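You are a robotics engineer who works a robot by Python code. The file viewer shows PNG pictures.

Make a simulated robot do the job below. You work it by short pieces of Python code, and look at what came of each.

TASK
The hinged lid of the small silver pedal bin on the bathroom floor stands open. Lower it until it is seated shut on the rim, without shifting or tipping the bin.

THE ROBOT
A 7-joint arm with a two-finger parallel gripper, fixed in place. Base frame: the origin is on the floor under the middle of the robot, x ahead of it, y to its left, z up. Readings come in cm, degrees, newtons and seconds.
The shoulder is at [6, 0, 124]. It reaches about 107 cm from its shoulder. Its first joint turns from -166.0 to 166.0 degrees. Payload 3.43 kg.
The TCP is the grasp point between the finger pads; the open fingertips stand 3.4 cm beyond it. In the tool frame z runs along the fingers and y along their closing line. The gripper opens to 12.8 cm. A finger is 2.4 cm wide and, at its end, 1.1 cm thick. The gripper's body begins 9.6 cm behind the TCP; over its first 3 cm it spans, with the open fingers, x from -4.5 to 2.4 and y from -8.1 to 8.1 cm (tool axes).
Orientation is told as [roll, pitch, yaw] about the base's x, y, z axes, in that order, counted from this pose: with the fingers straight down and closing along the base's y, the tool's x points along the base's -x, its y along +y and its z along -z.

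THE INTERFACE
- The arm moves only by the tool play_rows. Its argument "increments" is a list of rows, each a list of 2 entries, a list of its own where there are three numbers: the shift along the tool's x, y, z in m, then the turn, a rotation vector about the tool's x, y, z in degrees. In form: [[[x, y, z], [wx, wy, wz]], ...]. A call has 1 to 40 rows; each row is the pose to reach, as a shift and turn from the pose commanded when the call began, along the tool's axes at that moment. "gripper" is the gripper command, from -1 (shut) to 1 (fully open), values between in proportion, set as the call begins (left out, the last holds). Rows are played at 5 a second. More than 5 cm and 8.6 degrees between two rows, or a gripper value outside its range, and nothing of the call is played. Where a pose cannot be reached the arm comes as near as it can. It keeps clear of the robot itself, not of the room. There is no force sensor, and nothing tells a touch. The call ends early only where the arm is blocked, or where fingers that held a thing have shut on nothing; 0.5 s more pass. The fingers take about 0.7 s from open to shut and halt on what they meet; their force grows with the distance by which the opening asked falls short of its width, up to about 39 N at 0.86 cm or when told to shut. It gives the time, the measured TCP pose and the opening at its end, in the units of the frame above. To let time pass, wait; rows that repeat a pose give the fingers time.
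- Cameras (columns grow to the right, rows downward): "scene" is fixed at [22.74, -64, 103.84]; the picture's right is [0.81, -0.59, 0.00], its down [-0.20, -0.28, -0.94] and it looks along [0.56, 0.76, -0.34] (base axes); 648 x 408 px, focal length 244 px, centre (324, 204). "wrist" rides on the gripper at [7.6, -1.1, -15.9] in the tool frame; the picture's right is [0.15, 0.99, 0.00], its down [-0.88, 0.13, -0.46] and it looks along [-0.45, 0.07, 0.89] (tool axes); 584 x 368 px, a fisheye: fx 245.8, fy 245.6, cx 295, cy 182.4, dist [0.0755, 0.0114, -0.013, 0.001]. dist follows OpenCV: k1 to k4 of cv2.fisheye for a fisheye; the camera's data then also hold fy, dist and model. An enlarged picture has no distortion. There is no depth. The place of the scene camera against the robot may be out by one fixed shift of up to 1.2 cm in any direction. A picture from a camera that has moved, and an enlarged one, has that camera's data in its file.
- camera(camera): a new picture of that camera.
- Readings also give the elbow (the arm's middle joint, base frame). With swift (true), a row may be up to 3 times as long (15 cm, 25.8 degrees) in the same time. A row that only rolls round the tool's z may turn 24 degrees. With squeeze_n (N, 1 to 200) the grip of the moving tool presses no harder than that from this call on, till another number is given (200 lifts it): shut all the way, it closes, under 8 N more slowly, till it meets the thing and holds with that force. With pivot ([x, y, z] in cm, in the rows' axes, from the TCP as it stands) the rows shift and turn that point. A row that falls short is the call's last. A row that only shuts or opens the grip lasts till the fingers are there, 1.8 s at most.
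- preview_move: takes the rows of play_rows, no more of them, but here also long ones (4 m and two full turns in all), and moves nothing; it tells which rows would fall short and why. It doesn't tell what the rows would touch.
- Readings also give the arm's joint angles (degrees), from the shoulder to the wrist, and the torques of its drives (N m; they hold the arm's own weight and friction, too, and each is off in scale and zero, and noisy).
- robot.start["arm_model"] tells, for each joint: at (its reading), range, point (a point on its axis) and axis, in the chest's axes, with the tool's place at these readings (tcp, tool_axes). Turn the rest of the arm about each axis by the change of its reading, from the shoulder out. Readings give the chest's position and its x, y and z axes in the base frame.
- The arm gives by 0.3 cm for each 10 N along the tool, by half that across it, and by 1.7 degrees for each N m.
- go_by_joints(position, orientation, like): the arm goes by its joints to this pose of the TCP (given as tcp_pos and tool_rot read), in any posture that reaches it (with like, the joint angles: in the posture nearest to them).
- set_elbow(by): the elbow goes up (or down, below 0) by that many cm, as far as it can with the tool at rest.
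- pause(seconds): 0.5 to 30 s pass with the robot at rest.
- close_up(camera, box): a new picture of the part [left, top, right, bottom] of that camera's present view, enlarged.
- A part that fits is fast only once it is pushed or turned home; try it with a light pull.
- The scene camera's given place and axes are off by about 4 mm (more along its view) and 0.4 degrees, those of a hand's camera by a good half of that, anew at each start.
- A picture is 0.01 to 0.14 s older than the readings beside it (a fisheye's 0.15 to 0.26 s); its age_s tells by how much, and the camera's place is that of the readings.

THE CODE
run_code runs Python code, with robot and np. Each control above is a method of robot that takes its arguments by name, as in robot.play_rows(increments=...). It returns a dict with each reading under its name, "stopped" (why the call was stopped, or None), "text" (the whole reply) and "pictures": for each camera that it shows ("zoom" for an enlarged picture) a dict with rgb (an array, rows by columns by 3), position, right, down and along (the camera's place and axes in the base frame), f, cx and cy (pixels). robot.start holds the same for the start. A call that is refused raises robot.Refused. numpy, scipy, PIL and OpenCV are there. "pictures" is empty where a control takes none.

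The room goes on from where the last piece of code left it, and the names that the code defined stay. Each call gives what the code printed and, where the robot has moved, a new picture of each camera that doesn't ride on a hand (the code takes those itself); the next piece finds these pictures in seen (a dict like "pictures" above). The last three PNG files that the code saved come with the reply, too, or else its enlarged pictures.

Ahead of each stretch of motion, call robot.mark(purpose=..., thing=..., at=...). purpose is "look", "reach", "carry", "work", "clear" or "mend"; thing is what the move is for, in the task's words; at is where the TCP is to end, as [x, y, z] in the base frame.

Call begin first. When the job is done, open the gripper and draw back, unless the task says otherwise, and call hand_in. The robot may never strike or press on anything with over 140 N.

Request:
begin()

```text
The code runs in /workdir/runs/start0.
clock: 0.0
tcp_pos: [41.01, -24.62, 81.8]
tool_rot: [0.1, 0.0, -0.1]
gripper_width: 12.81
joint angles: [-24.9, 72.7, 105.1, 123.6, -67.3, -87.6, -101.5]
joint torques: [-0.9, 22.43, -10.75, 3.53, 0.16, 0.39, -0.38]
elbow: [44.42, 13.75, 110.07]
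chest position: [5.97, 0.04, 124.14]
chest axes: [[1.0, 0.0, 0.0001], [0.0, 1.0, 0.0], [-0.0001, 0.0, 1.0]]
at 0 s; pictures: scene
```

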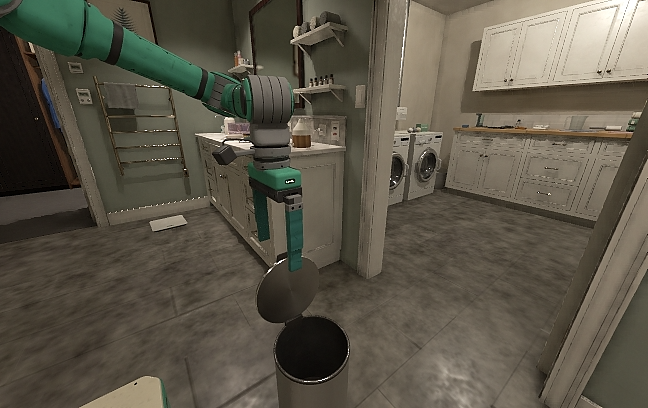

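```python
from PIL import Image
print(robot.start.keys())
print(robot.start['arm_model'])
z=robot.close_up(camera='scene',box=[230,240,380,408])
print(z['text'])
zs=z['pictures']['zoom']
Image.fromarray(zs['rgb']).save('zs.png')
w=robot.camera(camera='wrist')
print(w['text'])
w0=w['pictures']['wrist']
Image.fromarray(w0['rgb']).resize((1168,736),Image.LANCZOS).save('w0.png')
for p in (zs,w0): print({k:v for k,v in p.items() if k!='rgb'}, p['rgb'].shape)
```

```text
dict_keys(['stopped', 'text', 'clock', 'tcp_pos', 'tool_rot', 'gripper_width', 'joint angles', 'joint torques', 'elbow', 'chest position', 'chest axes', 'pictures', 'arm_model'])
{'at': [-24.91, 72.71, 105.09, 123.57, -67.32, -87.55, -101.49], 'range': [[-164.0, 164.0], [-84.0, 124.0], [-147.0, 147.0], [2.0, 147.0], [-164.0, 164.0], [-115.0, 115.0], [-172.0, 172.0]], 'point': [[0.01, 0.0, 10.02], [0.01, 0.0, 0.02], [11.3, 5.24, -3.86], [39.01, 13.79, -13.91], [40.24, 1.04, -16.0], [35.04, -24.62, -17.12], [35.04, -24.62, -24.12]], 'axis': [[-0.0001, 0.0, -1.0], [0.4211, -0.907, 0.0], [0.866, 0.4021, -0.2972], [-0.3699, 0.1152, -0.9219], [-0.1986, -0.9792, -0.0427], [-0.98, 0.1988, -0.0001], [0.0001, 0.0, -1.0]], 'slides': [False, False, False, False, False, False, False], 'tcp': [35.04, -24.62, -42.22], 'tool_axes': [[-1.0, -0.0005, -0.0001], [-0.0005, 1.0, 0.0], [0.0001, 0.0, -1.0]]}
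2.43 times; it has an f, cx and cy of its own
taken
{'position': array([ 22.74, -64.  , 103.84]), 'right': array([ 0.8051, -0.5932,  0.    ]), 'down': array([-0.2035, -0.2762, -0.9393]), 'along': array([ 0.5572,  0.7562, -0.3431]), 'f': 592.9, 'cx': 370.1, 'cy': -87.4, 'age_s': 0.026} (408, 648, 3)
{'position': array([ 33.38, -25.76,  97.61]), 'right': array([-0.1451,  0.9895, -0.0012]), 'down': array([0.8812, 0.1297, 0.4546]), 'along': array([ 0.45  ,  0.0649, -0.8906]), 'f': 245.8, 'cx': 295.0, 'cy': 182.4, 'fy': 245.6, 'dist': array([ 0.0755,  0.0114, -0.013 ,  0.001 ]), 'model': 'fisheye', 'age_s': 0.215} (368, 584, 3)
at 0 s; pictures: zs.png, w0.png
```

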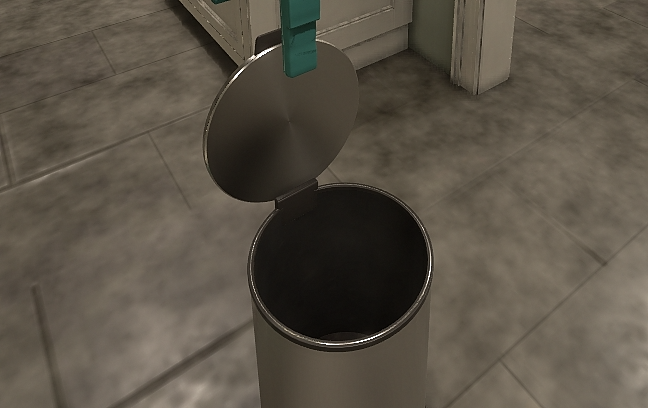

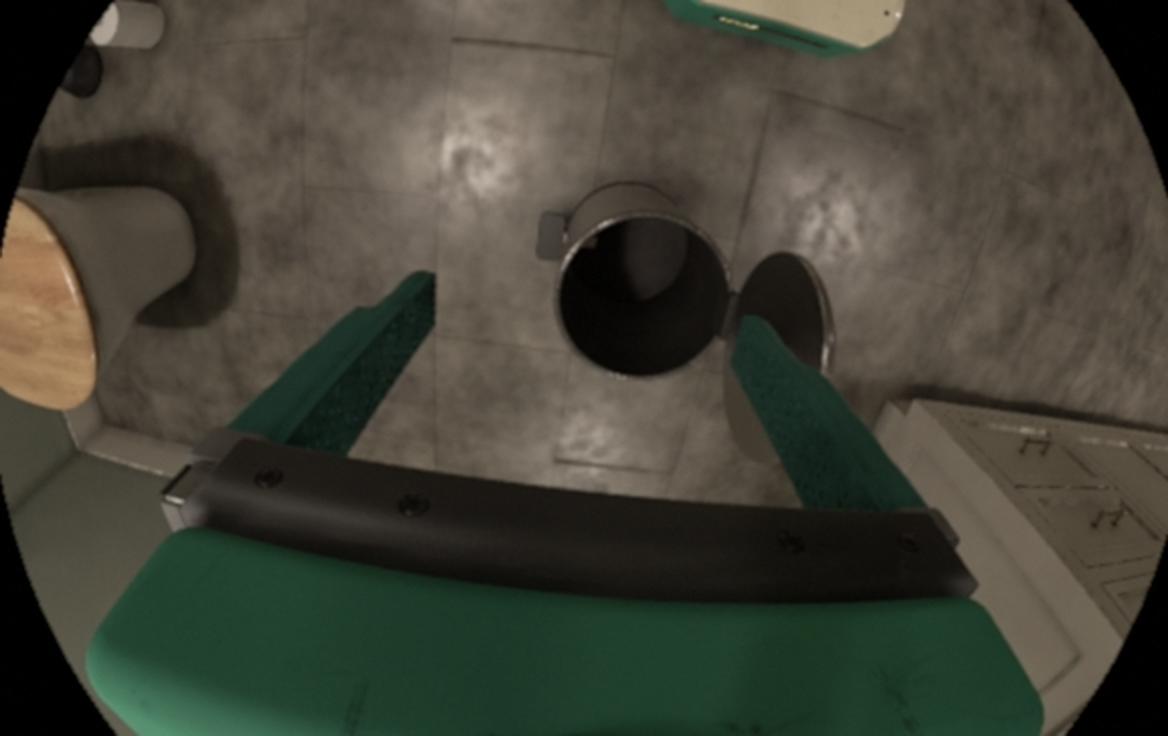

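```python
z1=robot.close_up(camera='scene',box=[240,250,340,330])['pictures']['zoom']
z2=robot.close_up(camera='scene',box=[260,305,365,395])['pictures']['zoom']
z3=robot.close_up(camera='wrist',box=[255,80,435,240])['pictures']['zoom']
for n,p in (('z1',z1),('z2',z2),('z3',z3)):
    print({k:v for k,v in p.items() if k!='rgb'}, p['rgb'].shape)
    im=(255*(p['rgb']/255.)**0.7).astype(np.uint8)
    Image.fromarray(im).resize((im.shape[1]*2,im.shape[0]*2),Image.LANCZOS).save(n+'.png')
```

```text
{'position': array([ 22.74, -64.  , 103.84]), 'right': array([ 0.8051, -0.5932,  0.    ]), 'down': array([-0.2035, -0.2762, -0.9393]), 'along': array([ 0.5572,  0.7562, -0.3431]), 'f': 1245.0, 'cx': 497.4, 'cy': -234.6, 'age_s': 0.026} (408, 648, 3)
{'position': array([ 22.74, -64.  , 103.84]), 'right': array([ 0.8051, -0.5932,  0.    ]), 'down': array([-0.2035, -0.2762, -0.9393]), 'along': array([ 0.5572,  0.7562, -0.3431]), 'f': 1106.7, 'cx': 376.1, 'cy': -457.9, 'age_s': 0.026} (408, 648, 3)
{'position': array([ 33.38, -25.76,  97.61]), 'right': array([-0.1451,  0.9895, -0.0012]), 'down': array([0.8812, 0.1297, 0.4546]), 'along': array([ 0.45  ,  0.0649, -0.8906]), 'f': 707.3, 'cx': 121.2, 'cy': 369.2, 'age_s': 0.215} (584, 584, 3)
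at 0 s; pictures: z1.png, z2.png, z3.png
```

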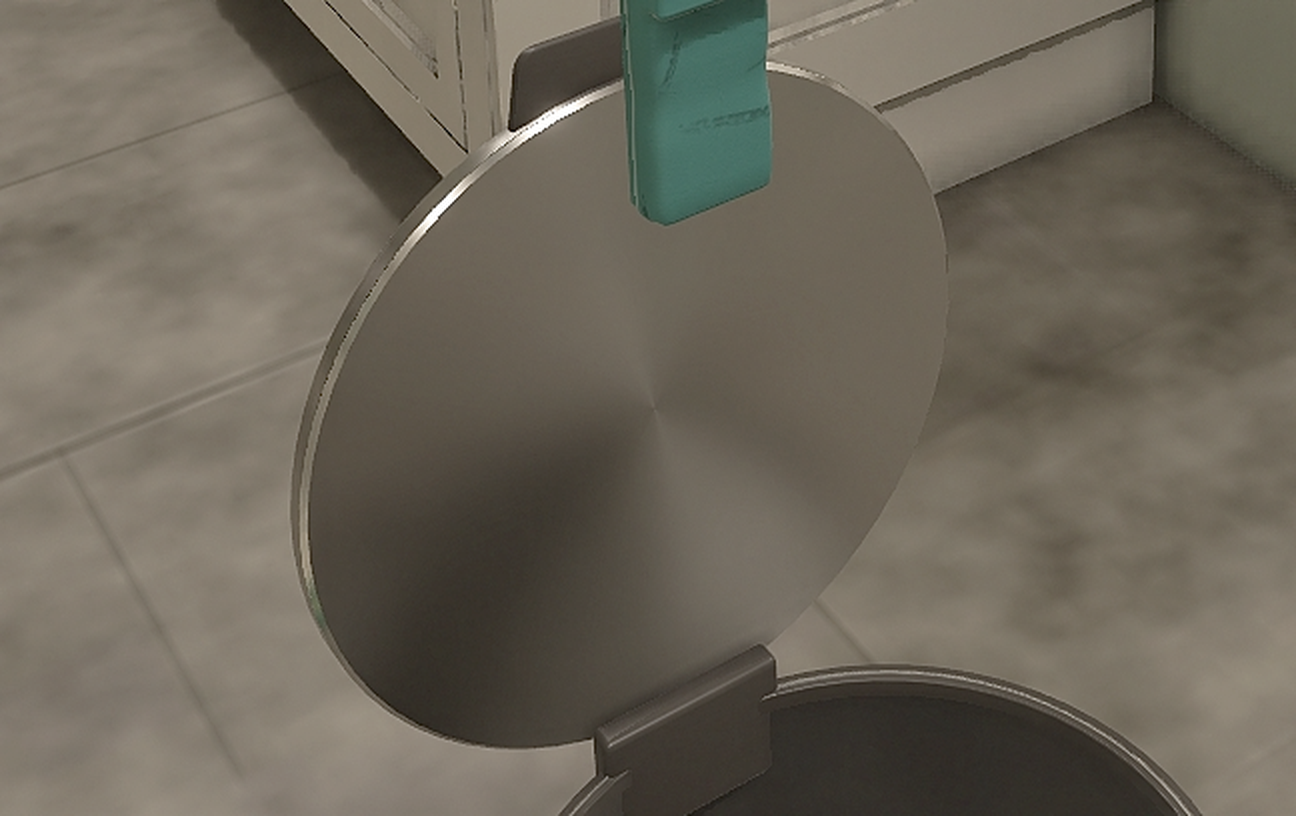

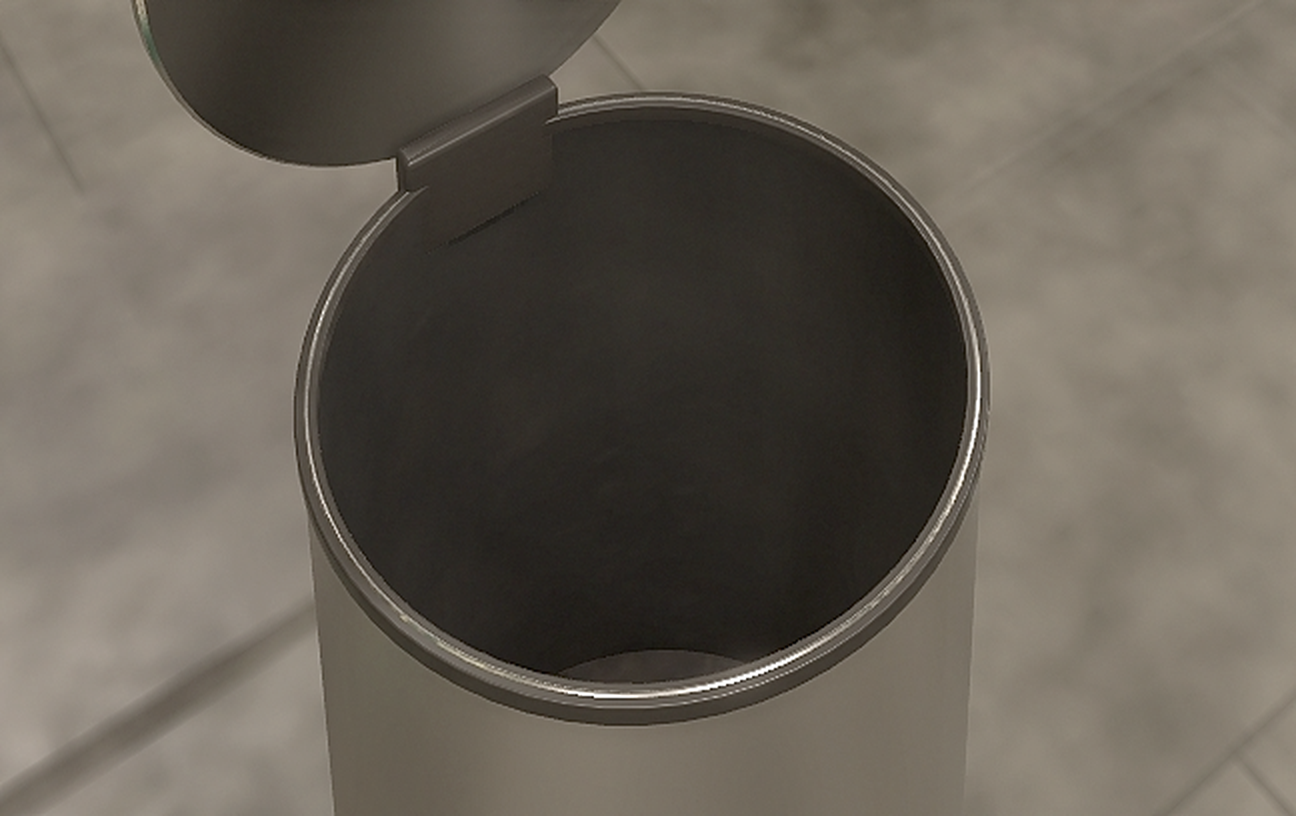

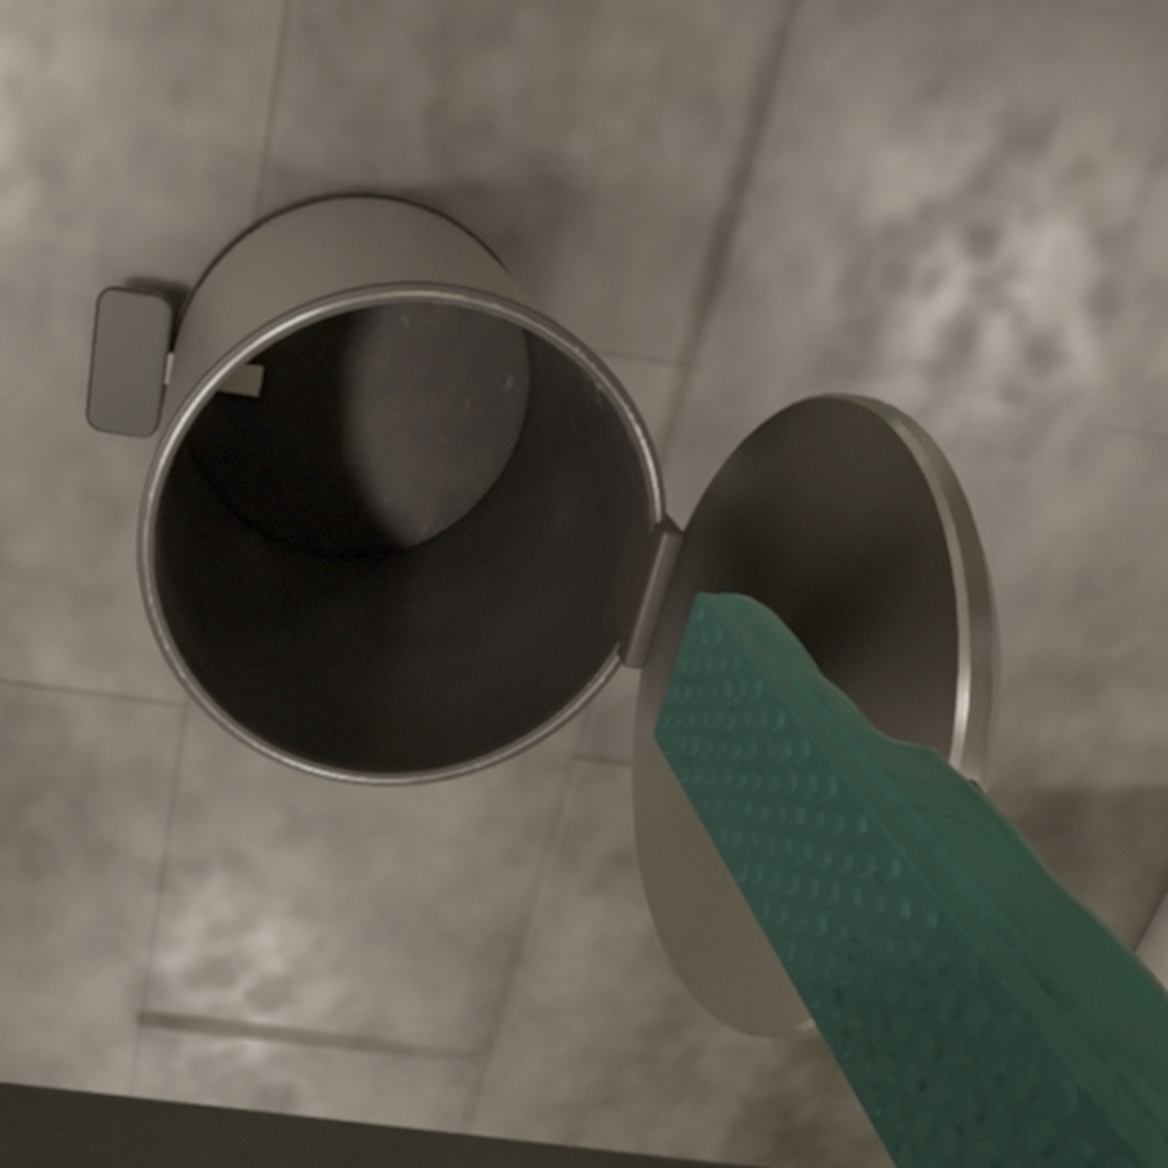

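```python
from scipy.optimize import least_squares
from scipy.spatial.transform import Rotation as Rot
import cv2
def ray(p,u,v,s=2):
    u=(u+.5)/s-.5; v=(v+.5)/s-.5
    d=p['along']+p['right']*(u-p['cx'])/p['f']+p['down']*(v-p['cy'])/p['f']
    return d/np.linalg.norm(d)
def proj(p,X,s=2):
    d=np.atleast_2d(X)-p['position']
    zz=d@p['along']
    return np.c_[(d@p['right']/zz*p['f']+p['cx']+.5)*s-.5,(d@p['down']/zz*p['f']+p['cy']+.5)*s-.5]
def hit(p,uv,P,n,s=2):
    d=ray(p,*uv,s); return p['position']+d*((P-p['position'])@n)/(d@n)
def tri(obs):
    A=np.zeros((3,3));b=np.zeros(3)
    for p,uv in obs:
        d=ray(p,*uv);M=np.eye(3)-np.outer(d,d);A+=M;b+=M@p['position']
    X=np.linalg.solve(A,b)
    return X,[np.linalg.norm(np.cross(X-p['position'],ray(p,*uv))) for p,uv in obs]
np.set_printoptions(precision=2,suppress=True)
rim2=[(302,410),(330,290),(395,203),(670,98),(800,130),(920,230),(980,380),(940,520),(850,620),(770,670),(640,697),(520,682),(405,620),(325,510)]
rim3=[(146,560),(160,470),(215,375),(300,315),(410,291),(520,315),(600,372),(650,460),(660,510),(600,675),(500,750),(390,778),(280,760),(190,690),(152,610)]
ez=np.array([0,0,1.])
def rr(x):
    return [np.linalg.norm(hit(p,uv,x[:3],ez)-x[:3])-x[3] for p,L in ((z2,rim2),(z3,rim3)) for uv in L]
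r=least_squares(rr,[45,-20,35,11]);print(r.x,r.fun)
rim=r.x
lid1=[(309,520),(330,400),(380,295),(450,205),(540,135),(620,93),(780,72),(860,100),(920,170),(947,280),(920,440),(860,545),(790,625),(530,747),(430,725),(350,660),(318,590)]
lid3=[(820,397),(760,425),(700,500),(634,750),(650,900),(700,1000),(770,1035),(880,415),(930,490),(955,620),(955,730)]
def nn(a,b): return np.array([np.sin(a)*np.cos(b),-np.cos(a)*np.cos(b),np.sin(b)])
def circ(c,n,R,N=720):
    u=np.cross(n,[0.01,0,1] if abs(n[2])<.9 else [1,0,0]);u/=np.linalg.norm(u);v=np.cross(n,u)
    t=np.linspace(0,2*np.pi,N)[:,None]
    return c+R*(np.cos(t)*u+np.sin(t)*v)
def cdist(p,C,L):
    q=proj(p,C).astype(np.float32)
    return [cv2.pointPolygonTest(q,(float(a),float(b)),True) for a,b in L]
def rl(x):
    C=circ(x[:3],nn(x[3],x[4]),x[5])
    return np.r_[cdist(z1,C,lid1),cdist(z3,C,lid3),proj(z1,x[:3])[0]-[655,408]]
r=least_squares(rl,[rim[0],rim[1]+rim[3]+3,rim[2]+rim[3],0,.25,rim[3]],diff_step=1e-3,x_scale=[1,1,1,.1,.1,1]);print(r.x,np.degrees(r.x[3:5]),r.fun)
lid=r.x
print(tri([(z1,(603,735)),(z3,(675,530))]),tri([(z1,(765,652)),(z3,(632,667))]))
base3=[(190,300),(250,228),(350,194),(440,215),(505,268)]
print([np.linalg.norm(hit(z3,uv,np.zeros(3),ez)[:2]-rim[:2]) for uv in base3])
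print([hit(z3,uv,np.array([0,0,2.]),ez) for uv in [(100,287),(85,430),(172,293),(158,437)]])
```

```text
[ 53.98 -15.46  35.52  11.72] [ 0.22  0.18  0.03 -0.2  -0.4  -0.58 -0.17 -0.21 -0.17  0.01  0.05  0.1
  0.12  0.11  0.05 -0.1  -0.07 -0.13 -0.2  -0.24 -0.14  0.01  0.14  0.06
  0.04  0.29  0.54  0.45  0.22]
[54.32 -2.08 47.46 -0.    0.07 12.11] [-0.01  3.75] [ -2.78  -2.33  -1.87  -1.69   2.75   3.28   4.57   2.36   5.16   5.75
   0.68   1.47   0.83  -2.26   0.77  -1.04  -2.06   4.2    2.02  -0.42
  -2.9   -2.94  -7.31 -15.61   4.53   3.85   2.34  -3.8    4.26  -1.94]
(array([50.84, -3.58, 36.57]), [np.float64(0.08854550312634642), np.float64(0.08854550312634106)]) (array([57.43, -3.67, 36.59]), [np.float64(0.31768806479784595), np.float64(0.3176880647978398)])
[np.float64(11.956160256224326), np.float64(11.775244767821574), np.float64(11.67005693767383), np.float64(11.759649264543196), np.float64(12.276861332911233)]
[array([ 50.29, -32.82,   2.  ]), array([ 59.83, -32.9 ,   2.  ]), array([ 49.98, -28.13,   2.  ]), array([ 59.58, -27.91,   2.  ])]
at 0 s; pictures: none, as the robot has not moved
```

```python
z4=robot.close_up(camera='scene',box=[245,205,325,280])['pictures']['zoom']
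z5=robot.close_up(camera='wrist',box=[350,115,440,215])['pictures']['zoom']
for n,p in (('z4',z4),('z5',z5)):
    print({k:v for k,v in p.items() if k!='rgb'}, p['rgb'].shape)
    im=(255*(p['rgb']/255.)**0.7).astype(np.uint8)
    Image.fromarray(im).resize((im.shape[1]*2,im.shape[0]*2),Image.LANCZOS).save(n+'.png')
def pert(p,d):
    q=dict(p);R=Rot.from_rotvec(np.radians(d[3:6])).as_matrix()
    q['position']=p['position']+d[:3]
    for k in('right','down','along'): q[k]=R@p[k]
    return q
def sd(p,C,L):
    q=proj(p,C); L=np.array(L,float)
    i=np.argmin(((L[:,None]-q[None,:-1])**2).sum(-1),1)
    t=q[i+1]-q[i];t/=np.linalg.norm(t,axis=1)[:,None]
    e=L-q[i]
    return t[:,0]*e[:,1]-t[:,1]*e[:,0]
def rj(x):
    ds,dw=x[10:16],x[16:22]
    a,b,c=pert(z1,ds),pert(z2,ds),pert(z3,dw)
    Cr=circ(x[:3],ez,x[3]);Cl=circ(x[4:7],nn(x[7],x[8]),x[9]);Cb=circ(np.r_[x[:2],0.5],ez,x[22])
    return np.r_[np.r_[sd(b,Cr,rim2),sd(c,Cr,rim3),sd(a,Cl,lid1),sd(c,Cl,lid3),proj(a,x[4:7])[0]-[655,408],sd(c,Cb,base3)]/3,ds/[.8,.8,.8,.4,.4,.4],dw/[.25,.25,.25,.25,.25,.25],(x[22]-x[3])/.3]
r=least_squares(rj,np.r_[rim,lid,np.zeros(12),11.7],loss='soft_l1')
print(r.x[:4],r.x[4:10],np.degrees(r.x[7:9]),r.x[10:16],r.x[16:22],r.x[22]);print(r.fun)
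J=r.x
```

```text
{'position': array([ 22.74, -64.  , 103.84]), 'right': array([ 0.81, -0.59,  0.  ]), 'down': array([-0.2 , -0.28, -0.94]), 'along': array([ 0.56,  0.76, -0.34]), 'f': 1328.0, 'cx': 536.2, 'cy': -5.4, 'age_s': 0.026} (408, 648, 3)
{'position': array([ 33.38, -25.76,  97.61]), 'right': array([-0.15,  0.99, -0.  ]), 'down': array([0.88, 0.13, 0.45]), 'along': array([ 0.45,  0.06, -0.89]), 'f': 1284.3, 'cx': -279.4, 'cy': 395.4, 'age_s': 0.215} (584, 584, 3)
[ 54.35 -15.42  35.32  11.82] [54.59 -2.19 47.75  0.    0.07 12.18] [0.17 3.97] [-0.03 -0.78  0.84 -0.06 -0.24  0.14] [ 0.    0.06 -0.09 -0.03 -0.04 -0.06] 12.089864003265454
[ 0.4   0.47 -0.13  0.4  -0.28 -1.6   1.39 -0.07 -0.72  0.57  0.12  0.04
 -0.32 -0.79 -0.44 -0.83  0.21  0.23 -0.   -0.48 -0.06  0.39  0.92 -0.96
 -1.62 -0.41  1.24  1.22  0.34  0.29  0.31  0.34  0.47 -0.75 -0.66 -0.4
  0.72 -0.11 -0.55  0.68  0.1   0.05  0.36 -0.92 -0.43 -0.04  0.2  -0.05
  0.07  0.24 -0.36 -0.36  1.01  0.36 -0.24 -0.82  0.43  0.38 -0.01  0.13
 -0.02 -0.32 -0.25  1.71 -0.04 -0.97  1.05 -0.16 -0.6   0.34  0.01  0.22
 -0.35 -0.1  -0.14 -0.24  0.89]
at 0 s; pictures: z4.png, z5.png
```

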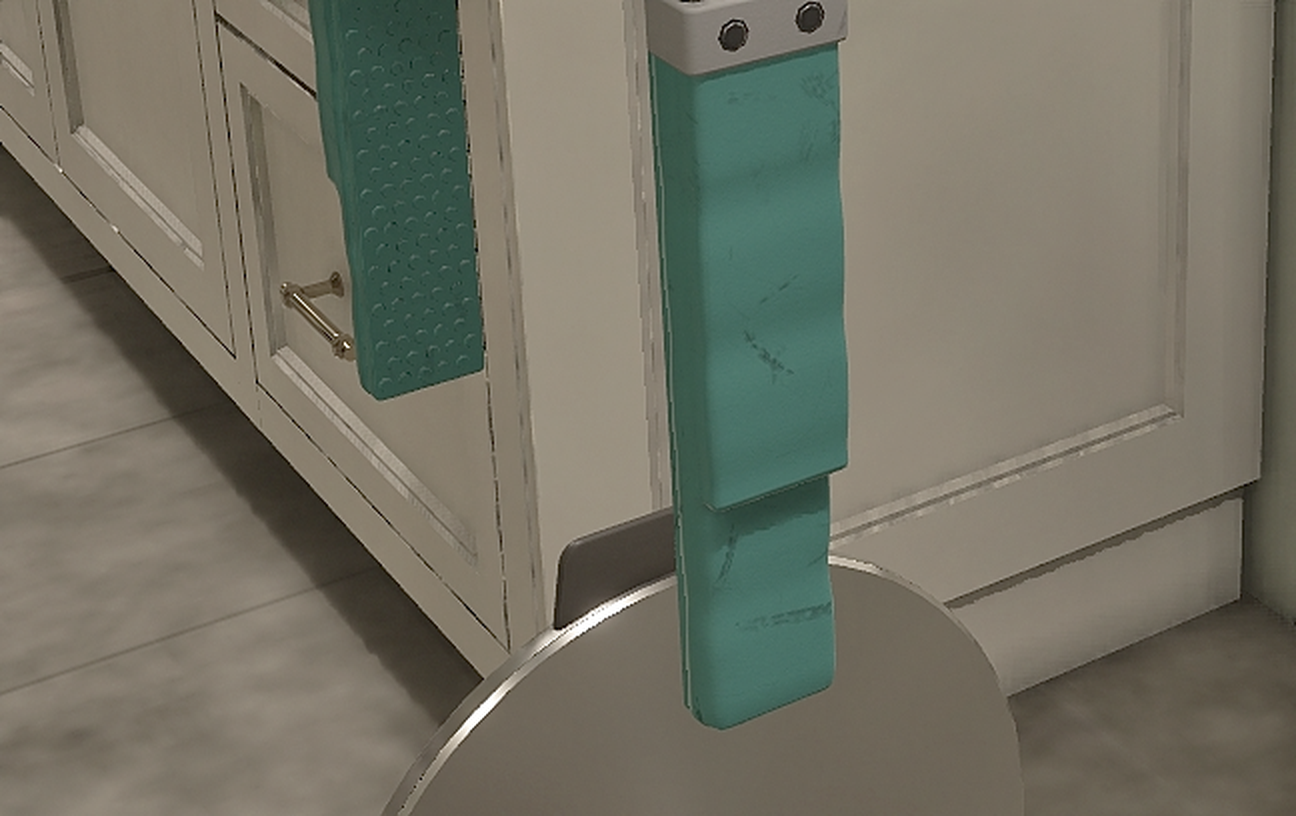

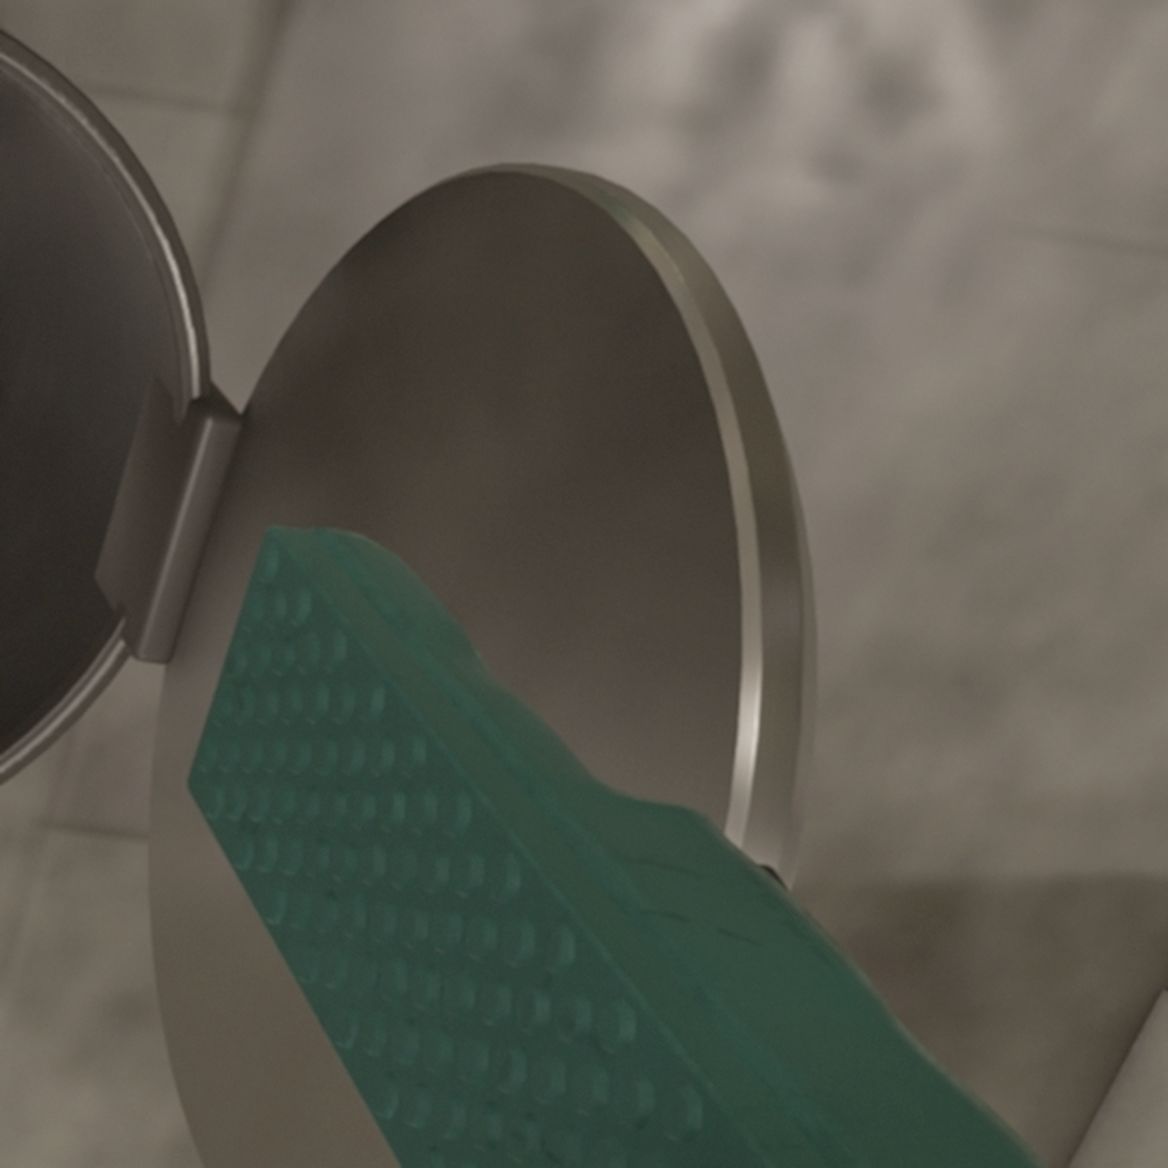

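```python
ds,dw=J[10:16],J[16:22]
nl=nn(J[7],J[8]);cl=J[4:7]
a4=pert(z4,ds)
for uv in [(562,548),(554,628),(672,507),(575,540)]:
    print(hit(a4,uv,cl-0.5*nl,nl))
print(tri([(a4,(562,550)),(pert(z5,dw),(768,868))]))
def Rtool(rot): return Rot.from_euler('xyz',rot,degrees=True).as_matrix()@np.diag([-1.,1,-1])
p0=np.array(robot.start['tcp_pos']);R0=Rtool(robot.start['tool_rot'])
tips=np.array([[1.2,6.4,3.4],[-1.2,6.4,3.4],[1.2,-7.5,3.4],[-1.2,-7.5,3.4],[1.2,-6.4,3.4]])
print(proj(a4,p0+tips@R0.T),proj(z4,p0+tips@R0.T))
def Rw(al,lean):
    # closing along x, camera to +y; al: fingers tilt toward -y; lean: fingers tilt toward +x
    return Rot.from_euler('x',-al,degrees=True).as_matrix()@Rot.from_euler('y',-lean,degrees=True).as_matrix()@Rtool([0,0,-90])
print(Rw(60,8))
def rows(poses,p,R):
    return [[(R.T@(q-p)/100).tolist(),Rot.from_matrix(R.T@Q).as_rotvec(degrees=True).tolist()] for q,Q in poses]
H=np.array([54.55,-3.14,35.5])
def lidpt(th,r,n,x=0):
    t=np.radians(th);return H+r*np.array([0,-np.cos(t),np.sin(t)])+n*np.array([0,np.sin(t),np.cos(t)])+[x,0,0]
for lean,a0,a1 in [(0,65,12),(6,65,8),(10,70,0),(10,70,-10)]:
    P=[]
    Q=Rw(a0,lean);g=lidpt(94,26,.6)-Q[:,2]*1.8
    P.append((g-Q[:,2]*5+[0,0,3],Q))
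    for th in np.linspace(94,0,12):
        Q=Rw(a1+(a0-a1)*th/94,lean);P.append((lidpt(th,26,.6)-Q[:,2]*1.8,Q))
    print(lean,a0,a1,[round(np.linalg.norm(q-Q[:,2]*25.1-[5.97,.04,124.14]),1) for q,Q in P])
    print(robot.preview_move(increments=rows(P,p0,R0))['text'])
```

```text
[51.09 -0.7  62.1 ]
[50.57 -0.88 59.62]
[54.77 -0.69 62.19]
[51.52 -0.69 62.21]
(array([49.34, -3.51, 63.84]), [np.float64(0.4806753733651884), np.float64(0.4806753733651869)])
[[389.4  402.27]
 [499.37 369.33]
 [726.67 741.63]
 [852.54 690.75]
 [694.1  708.86]] [[399.22 379.69]
 [510.61 346.21]
 [747.82 719.04]
 [875.38 667.14]
 [714.05 686.16]]
[[-0.    0.99  0.14]
 [ 0.5   0.12 -0.86]
 [-0.87  0.07 -0.5 ]]
0 65 12 [np.float64(72.7), np.float64(74.5), np.float64(71.7), np.float64(69.6), np.float64(68.2), np.float64(67.7), np.float64(68.1), np.float64(69.1), np.float64(70.9), np.float64(73.2), np.float64(75.8), np.float64(78.8), np.float64(82.0)]
every row is in reach
6 65 8 [np.float64(70.6), np.float64(72.7), np.float64(69.7), np.float64(67.4), np.float64(66.0), np.float64(65.5), np.float64(65.8), np.float64(66.9), np.float64(68.8), np.float64(71.3), np.float64(74.2), np.float64(77.4), np.float64(80.8)]
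every row is in reach
10 70 0 [np.float64(71.3), np.float64(73.4), np.float64(69.9), np.float64(67.1), np.float64(65.3), np.float64(64.4), np.float64(64.5), np.float64(65.6), np.float64(67.5), np.float64(70.2), np.float64(73.4), np.float64(77.1), np.float64(81.0)]
every row is in reach
10 70 -10 [np.float64(71.3), np.float64(73.4), np.float64(69.6), np.float64(66.5), np.float64(64.5), np.float64(63.5), np.float64(63.7), np.float64(65.0), np.float64(67.3), np.float64(70.4), np.float64(74.2), np.float64(78.5), np.float64(83.1)]
would fall short: row 13 (row 13: the arm is stretched; short by 0.4 cm and 1.0 degrees; no clear posture reaches the last pose from here)
at 0 s; pictures: scene
```

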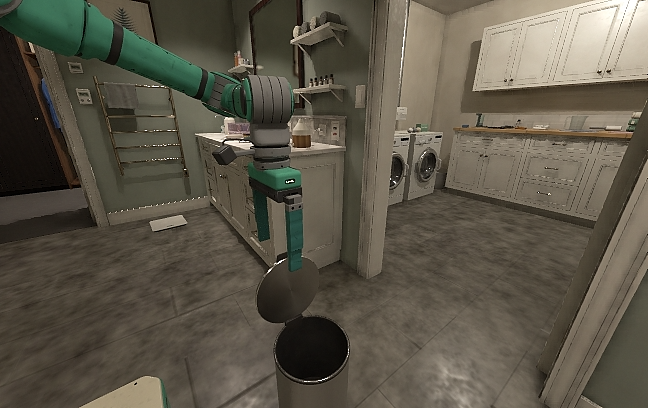

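```python
from scipy.spatial.transform import Slerp
from scipy.spatial import cKDTree
def ease(N,k=.25):
    t=(np.arange(N)+.5)/N; v=np.minimum(1,np.minimum(t,1-t)/k); s=np.cumsum(v); return s/s[-1]
def box(a,b,st=.4):
    return np.stack(np.meshgrid(*[np.linspace(a[i],b[i],max(2,int(abs(b[i]-a[i])/st)+1)) for i in range(3)]),-1).reshape(-1,3)
def handpts(w):
    return np.r_[box([-1.2,w/2,-9.6],[1.2,w/2+1.5,3.4]),box([-1.2,-w/2,-9.6],[1.2,-w/2-1.5,3.4]),box([-4.5,-8.1,-13],[2.4,8.1,-9.6],1),box([3,-4,-19],[11,3,-13],1)]
def lidcloud(th,tab=True):
    g=box([0,0,-12.4],[24.8,1.2,12.4]);g=g[np.hypot(g[:,0]-12.3,g[:,2])<12.4]
    if tab: g=np.r_[g,box([23,.2,-3.7],[26.8,.9,3.7])]
    return np.array([lidpt(th,*q) for q in g])
A0,LEAN=65,5
Qg=Rw(A0,LEAN);pg=lidpt(94,26,.6)-Qg[:,2]*1.8
pre=pg-Qg[:,2]*5.0
c1=np.array([48,-8,78.]);c2=pre-Qg[:,2]*4+[0,0,6]
S=Slerp([0,1],Rot.from_matrix([R0,Qg]))
P=[((1-s)**3*p0+3*s*(1-s)**2*c1+3*s*s*(1-s)*c2+s**3*pre,S(s).as_matrix()) for s in ease(18)]
T=cKDTree(lidcloud(94))
print(pre,[round(T.query(q+handpts(11)@Q.T)[0].min(),1) for q,Q in P])
print(np.linalg.norm(np.diff([q for q,Q in P],axis=0),axis=1))
pv=robot.preview_move(increments=rows(P,p0,R0))['text'];print(pv)
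cmd=[p0,R0]
def play(P,**k):
    r=robot.play_rows(increments=rows(P,*cmd),**k);cmd[:]=P[-1];print(r['text']);return r
def save(p,n,s=2,g=.7):
    im=(255*(p['rgb']/255.)**g).astype(np.uint8)
    Image.fromarray(im).resize((im.shape[1]*s,im.shape[0]*s),Image.LANCZOS).save(n+'.png')
if 'every row' in pv and min(T.query(q+handpts(11)@Q.T)[0].min() for q,Q in P)>2.5:
    robot.mark(purpose='reach',thing='hinged lid of the pedal bin (its tab)',at=pg.tolist())
    r1=play(P,gripper=0.65)
    w1=robot.camera(camera='wrist')['pictures']['wrist'];save(w1,'w1')
    s1=robot.close_up(camera='scene',box=[235,230,335,330])['pictures']['zoom'];save(s1,'s1')
```

```text
[53.96  5.41 64.26] [np.float64(24.3), np.float64(23.0), np.float64(21.0), np.float64(18.3), np.float64(15.0), np.float64(12.1), np.float64(10.0), np.float64(8.7), np.float64(7.8), np.float64(7.2), np.float64(6.8), np.float64(6.5), np.float64(5.2), np.float64(4.3), np.float64(3.8), np.float64(3.4), np.float64(3.1), np.float64(3.1)]
[1.36 2.26 3.15 3.98 3.85 3.69 3.48 3.23 2.94 2.62 2.3  1.99 1.74 1.29
 0.95 0.6  0.21]
every row is in reach
clock: 4.4
tcp_pos: [53.92, 5.39, 64.19]
tool_rot: [4.7, -65.1, -89.6]
gripper_width: 10.58
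joint angles: [-61.4, 67.1, 135.7, 67.4, 7.7, 54.9, -43.7]
joint torques: [-0.7, 27.48, -8.05, 0.71, -0.59, 1.18, -0.34]
elbow: [26.84, 32.79, 104.49]
joints allow a turn about the tool's z of: [240.0, -140.0]
chest position: [5.97, 0.05, 124.14]
chest axes: [[1.0, 0.0, 0.0], [0.0, 1.0, -0.0001], [0.0, 0.0001, 1.0]]
at 4 s; pictures: scene, w1.png, s1.png
```

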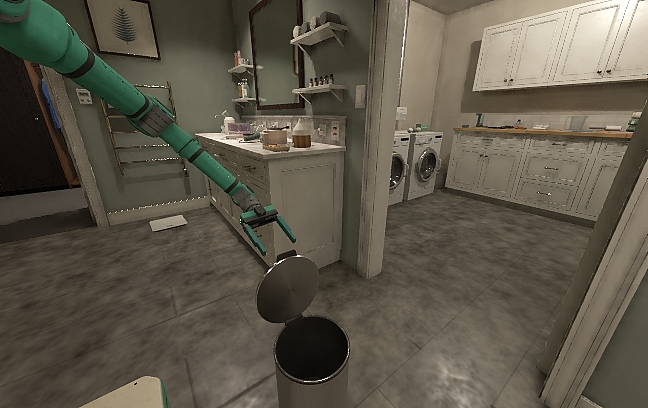

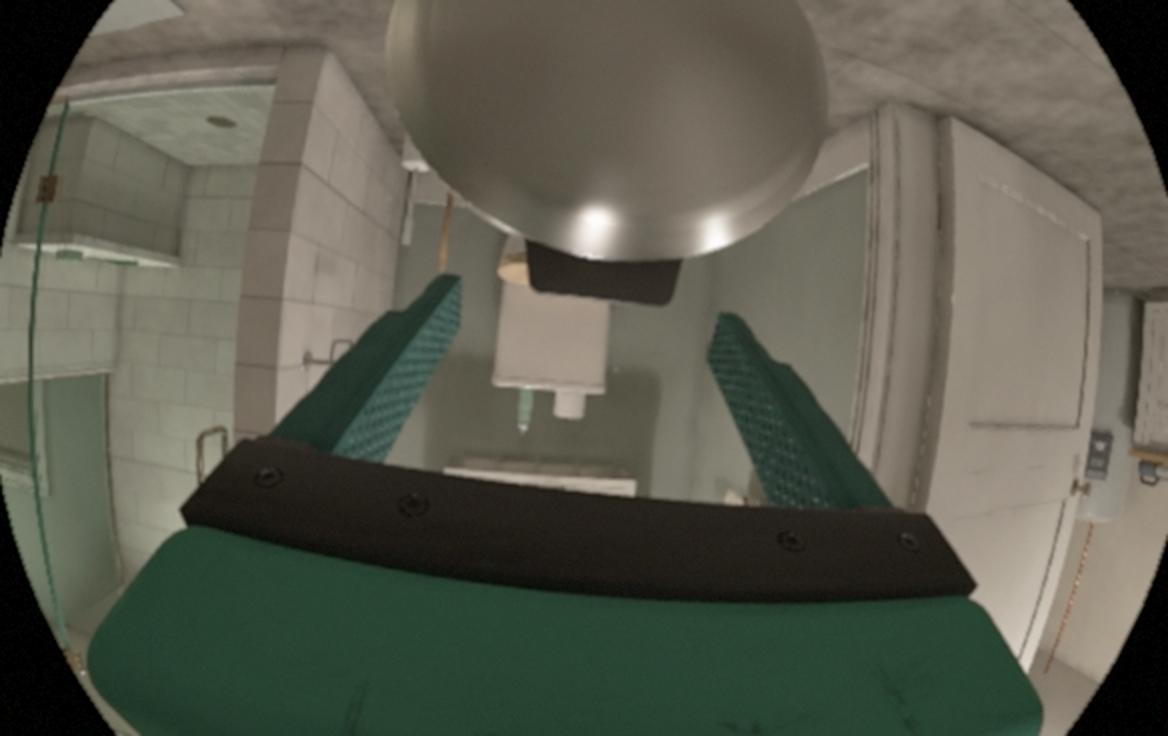

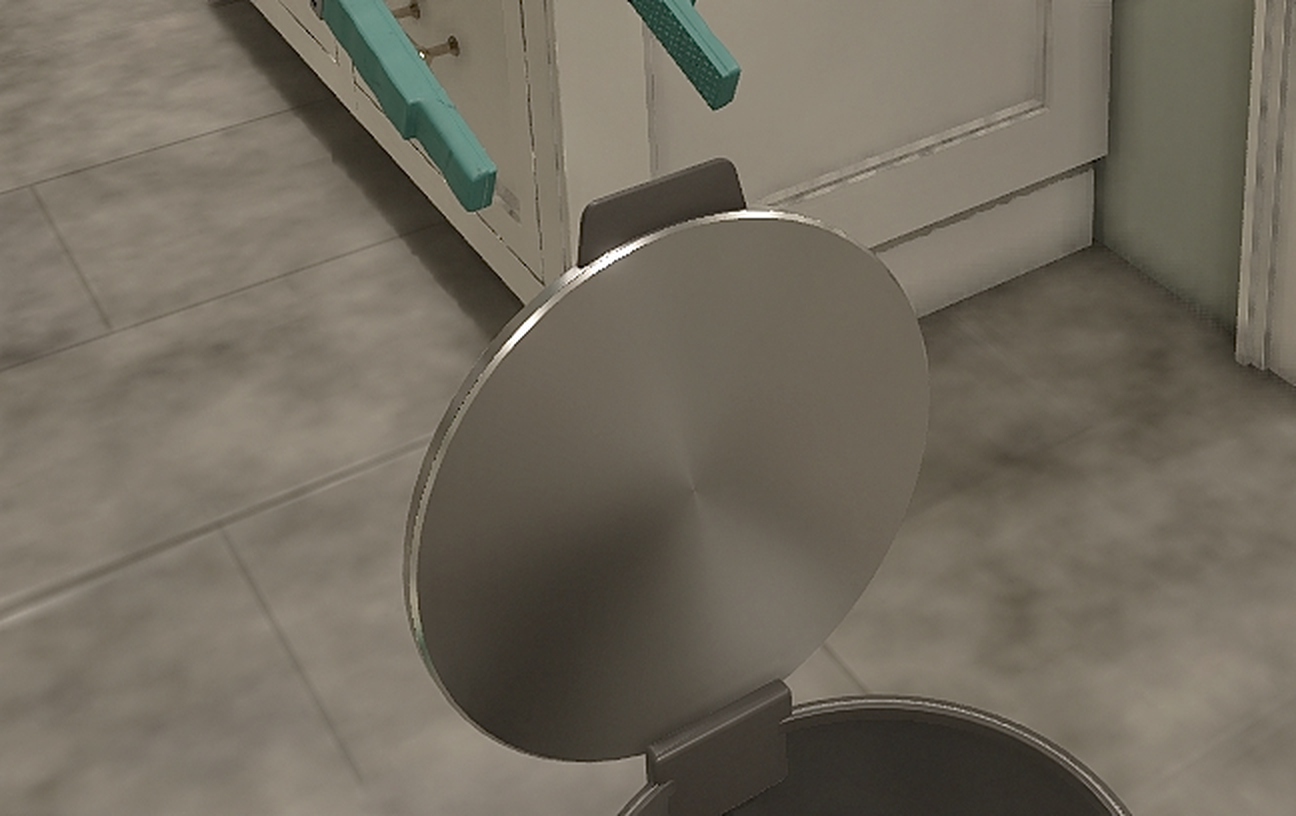

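```python
w2=robot.close_up(camera='wrist',box=[210,85,385,195])['pictures']['zoom'];save(w2,'w2')
s2=robot.close_up(camera='scene',box=[248,228,314,270])['pictures']['zoom'];save(s2,'s2')
w3=robot.close_up(camera='wrist',box=[180,0,430,160])['pictures']['zoom'];save(w3,'w3')
for p in (w2,s2,w3): print({k:v for k,v in p.items() if k!='rgb'}, p['rgb'].shape)
```

```text
{'position': array([51.27, 22.77, 63.83]), 'right': array([ 0.99,  0.14, -0.1 ]), 'down': array([0.09, 0.05, 0.99]), 'along': array([ 0.14, -0.99,  0.04]), 'f': 760.3, 'cx': 282.9, 'cy': 434.7, 'age_s': 0.229} (584, 584, 3)
{'position': array([ 22.74, -64.  , 103.84]), 'right': array([ 0.81, -0.59,  0.  ]), 'down': array([-0.2 , -0.28, -0.94]), 'along': array([ 0.56,  0.76, -0.34]), 'f': 2371.5, 'cx': 741.7, 'cy': -233.1, 'age_s': 0.039} (408, 648, 3)
{'position': array([51.27, 22.77, 63.83]), 'right': array([ 0.99,  0.14, -0.1 ]), 'down': array([0.09, 0.05, 0.99]), 'along': array([ 0.14, -0.99,  0.04]), 'f': 450.9, 'cx': 264.2, 'cy': 528.6, 'age_s': 0.229} (584, 584, 3)
at 4 s; pictures: w2.png, s2.png, w3.png
```

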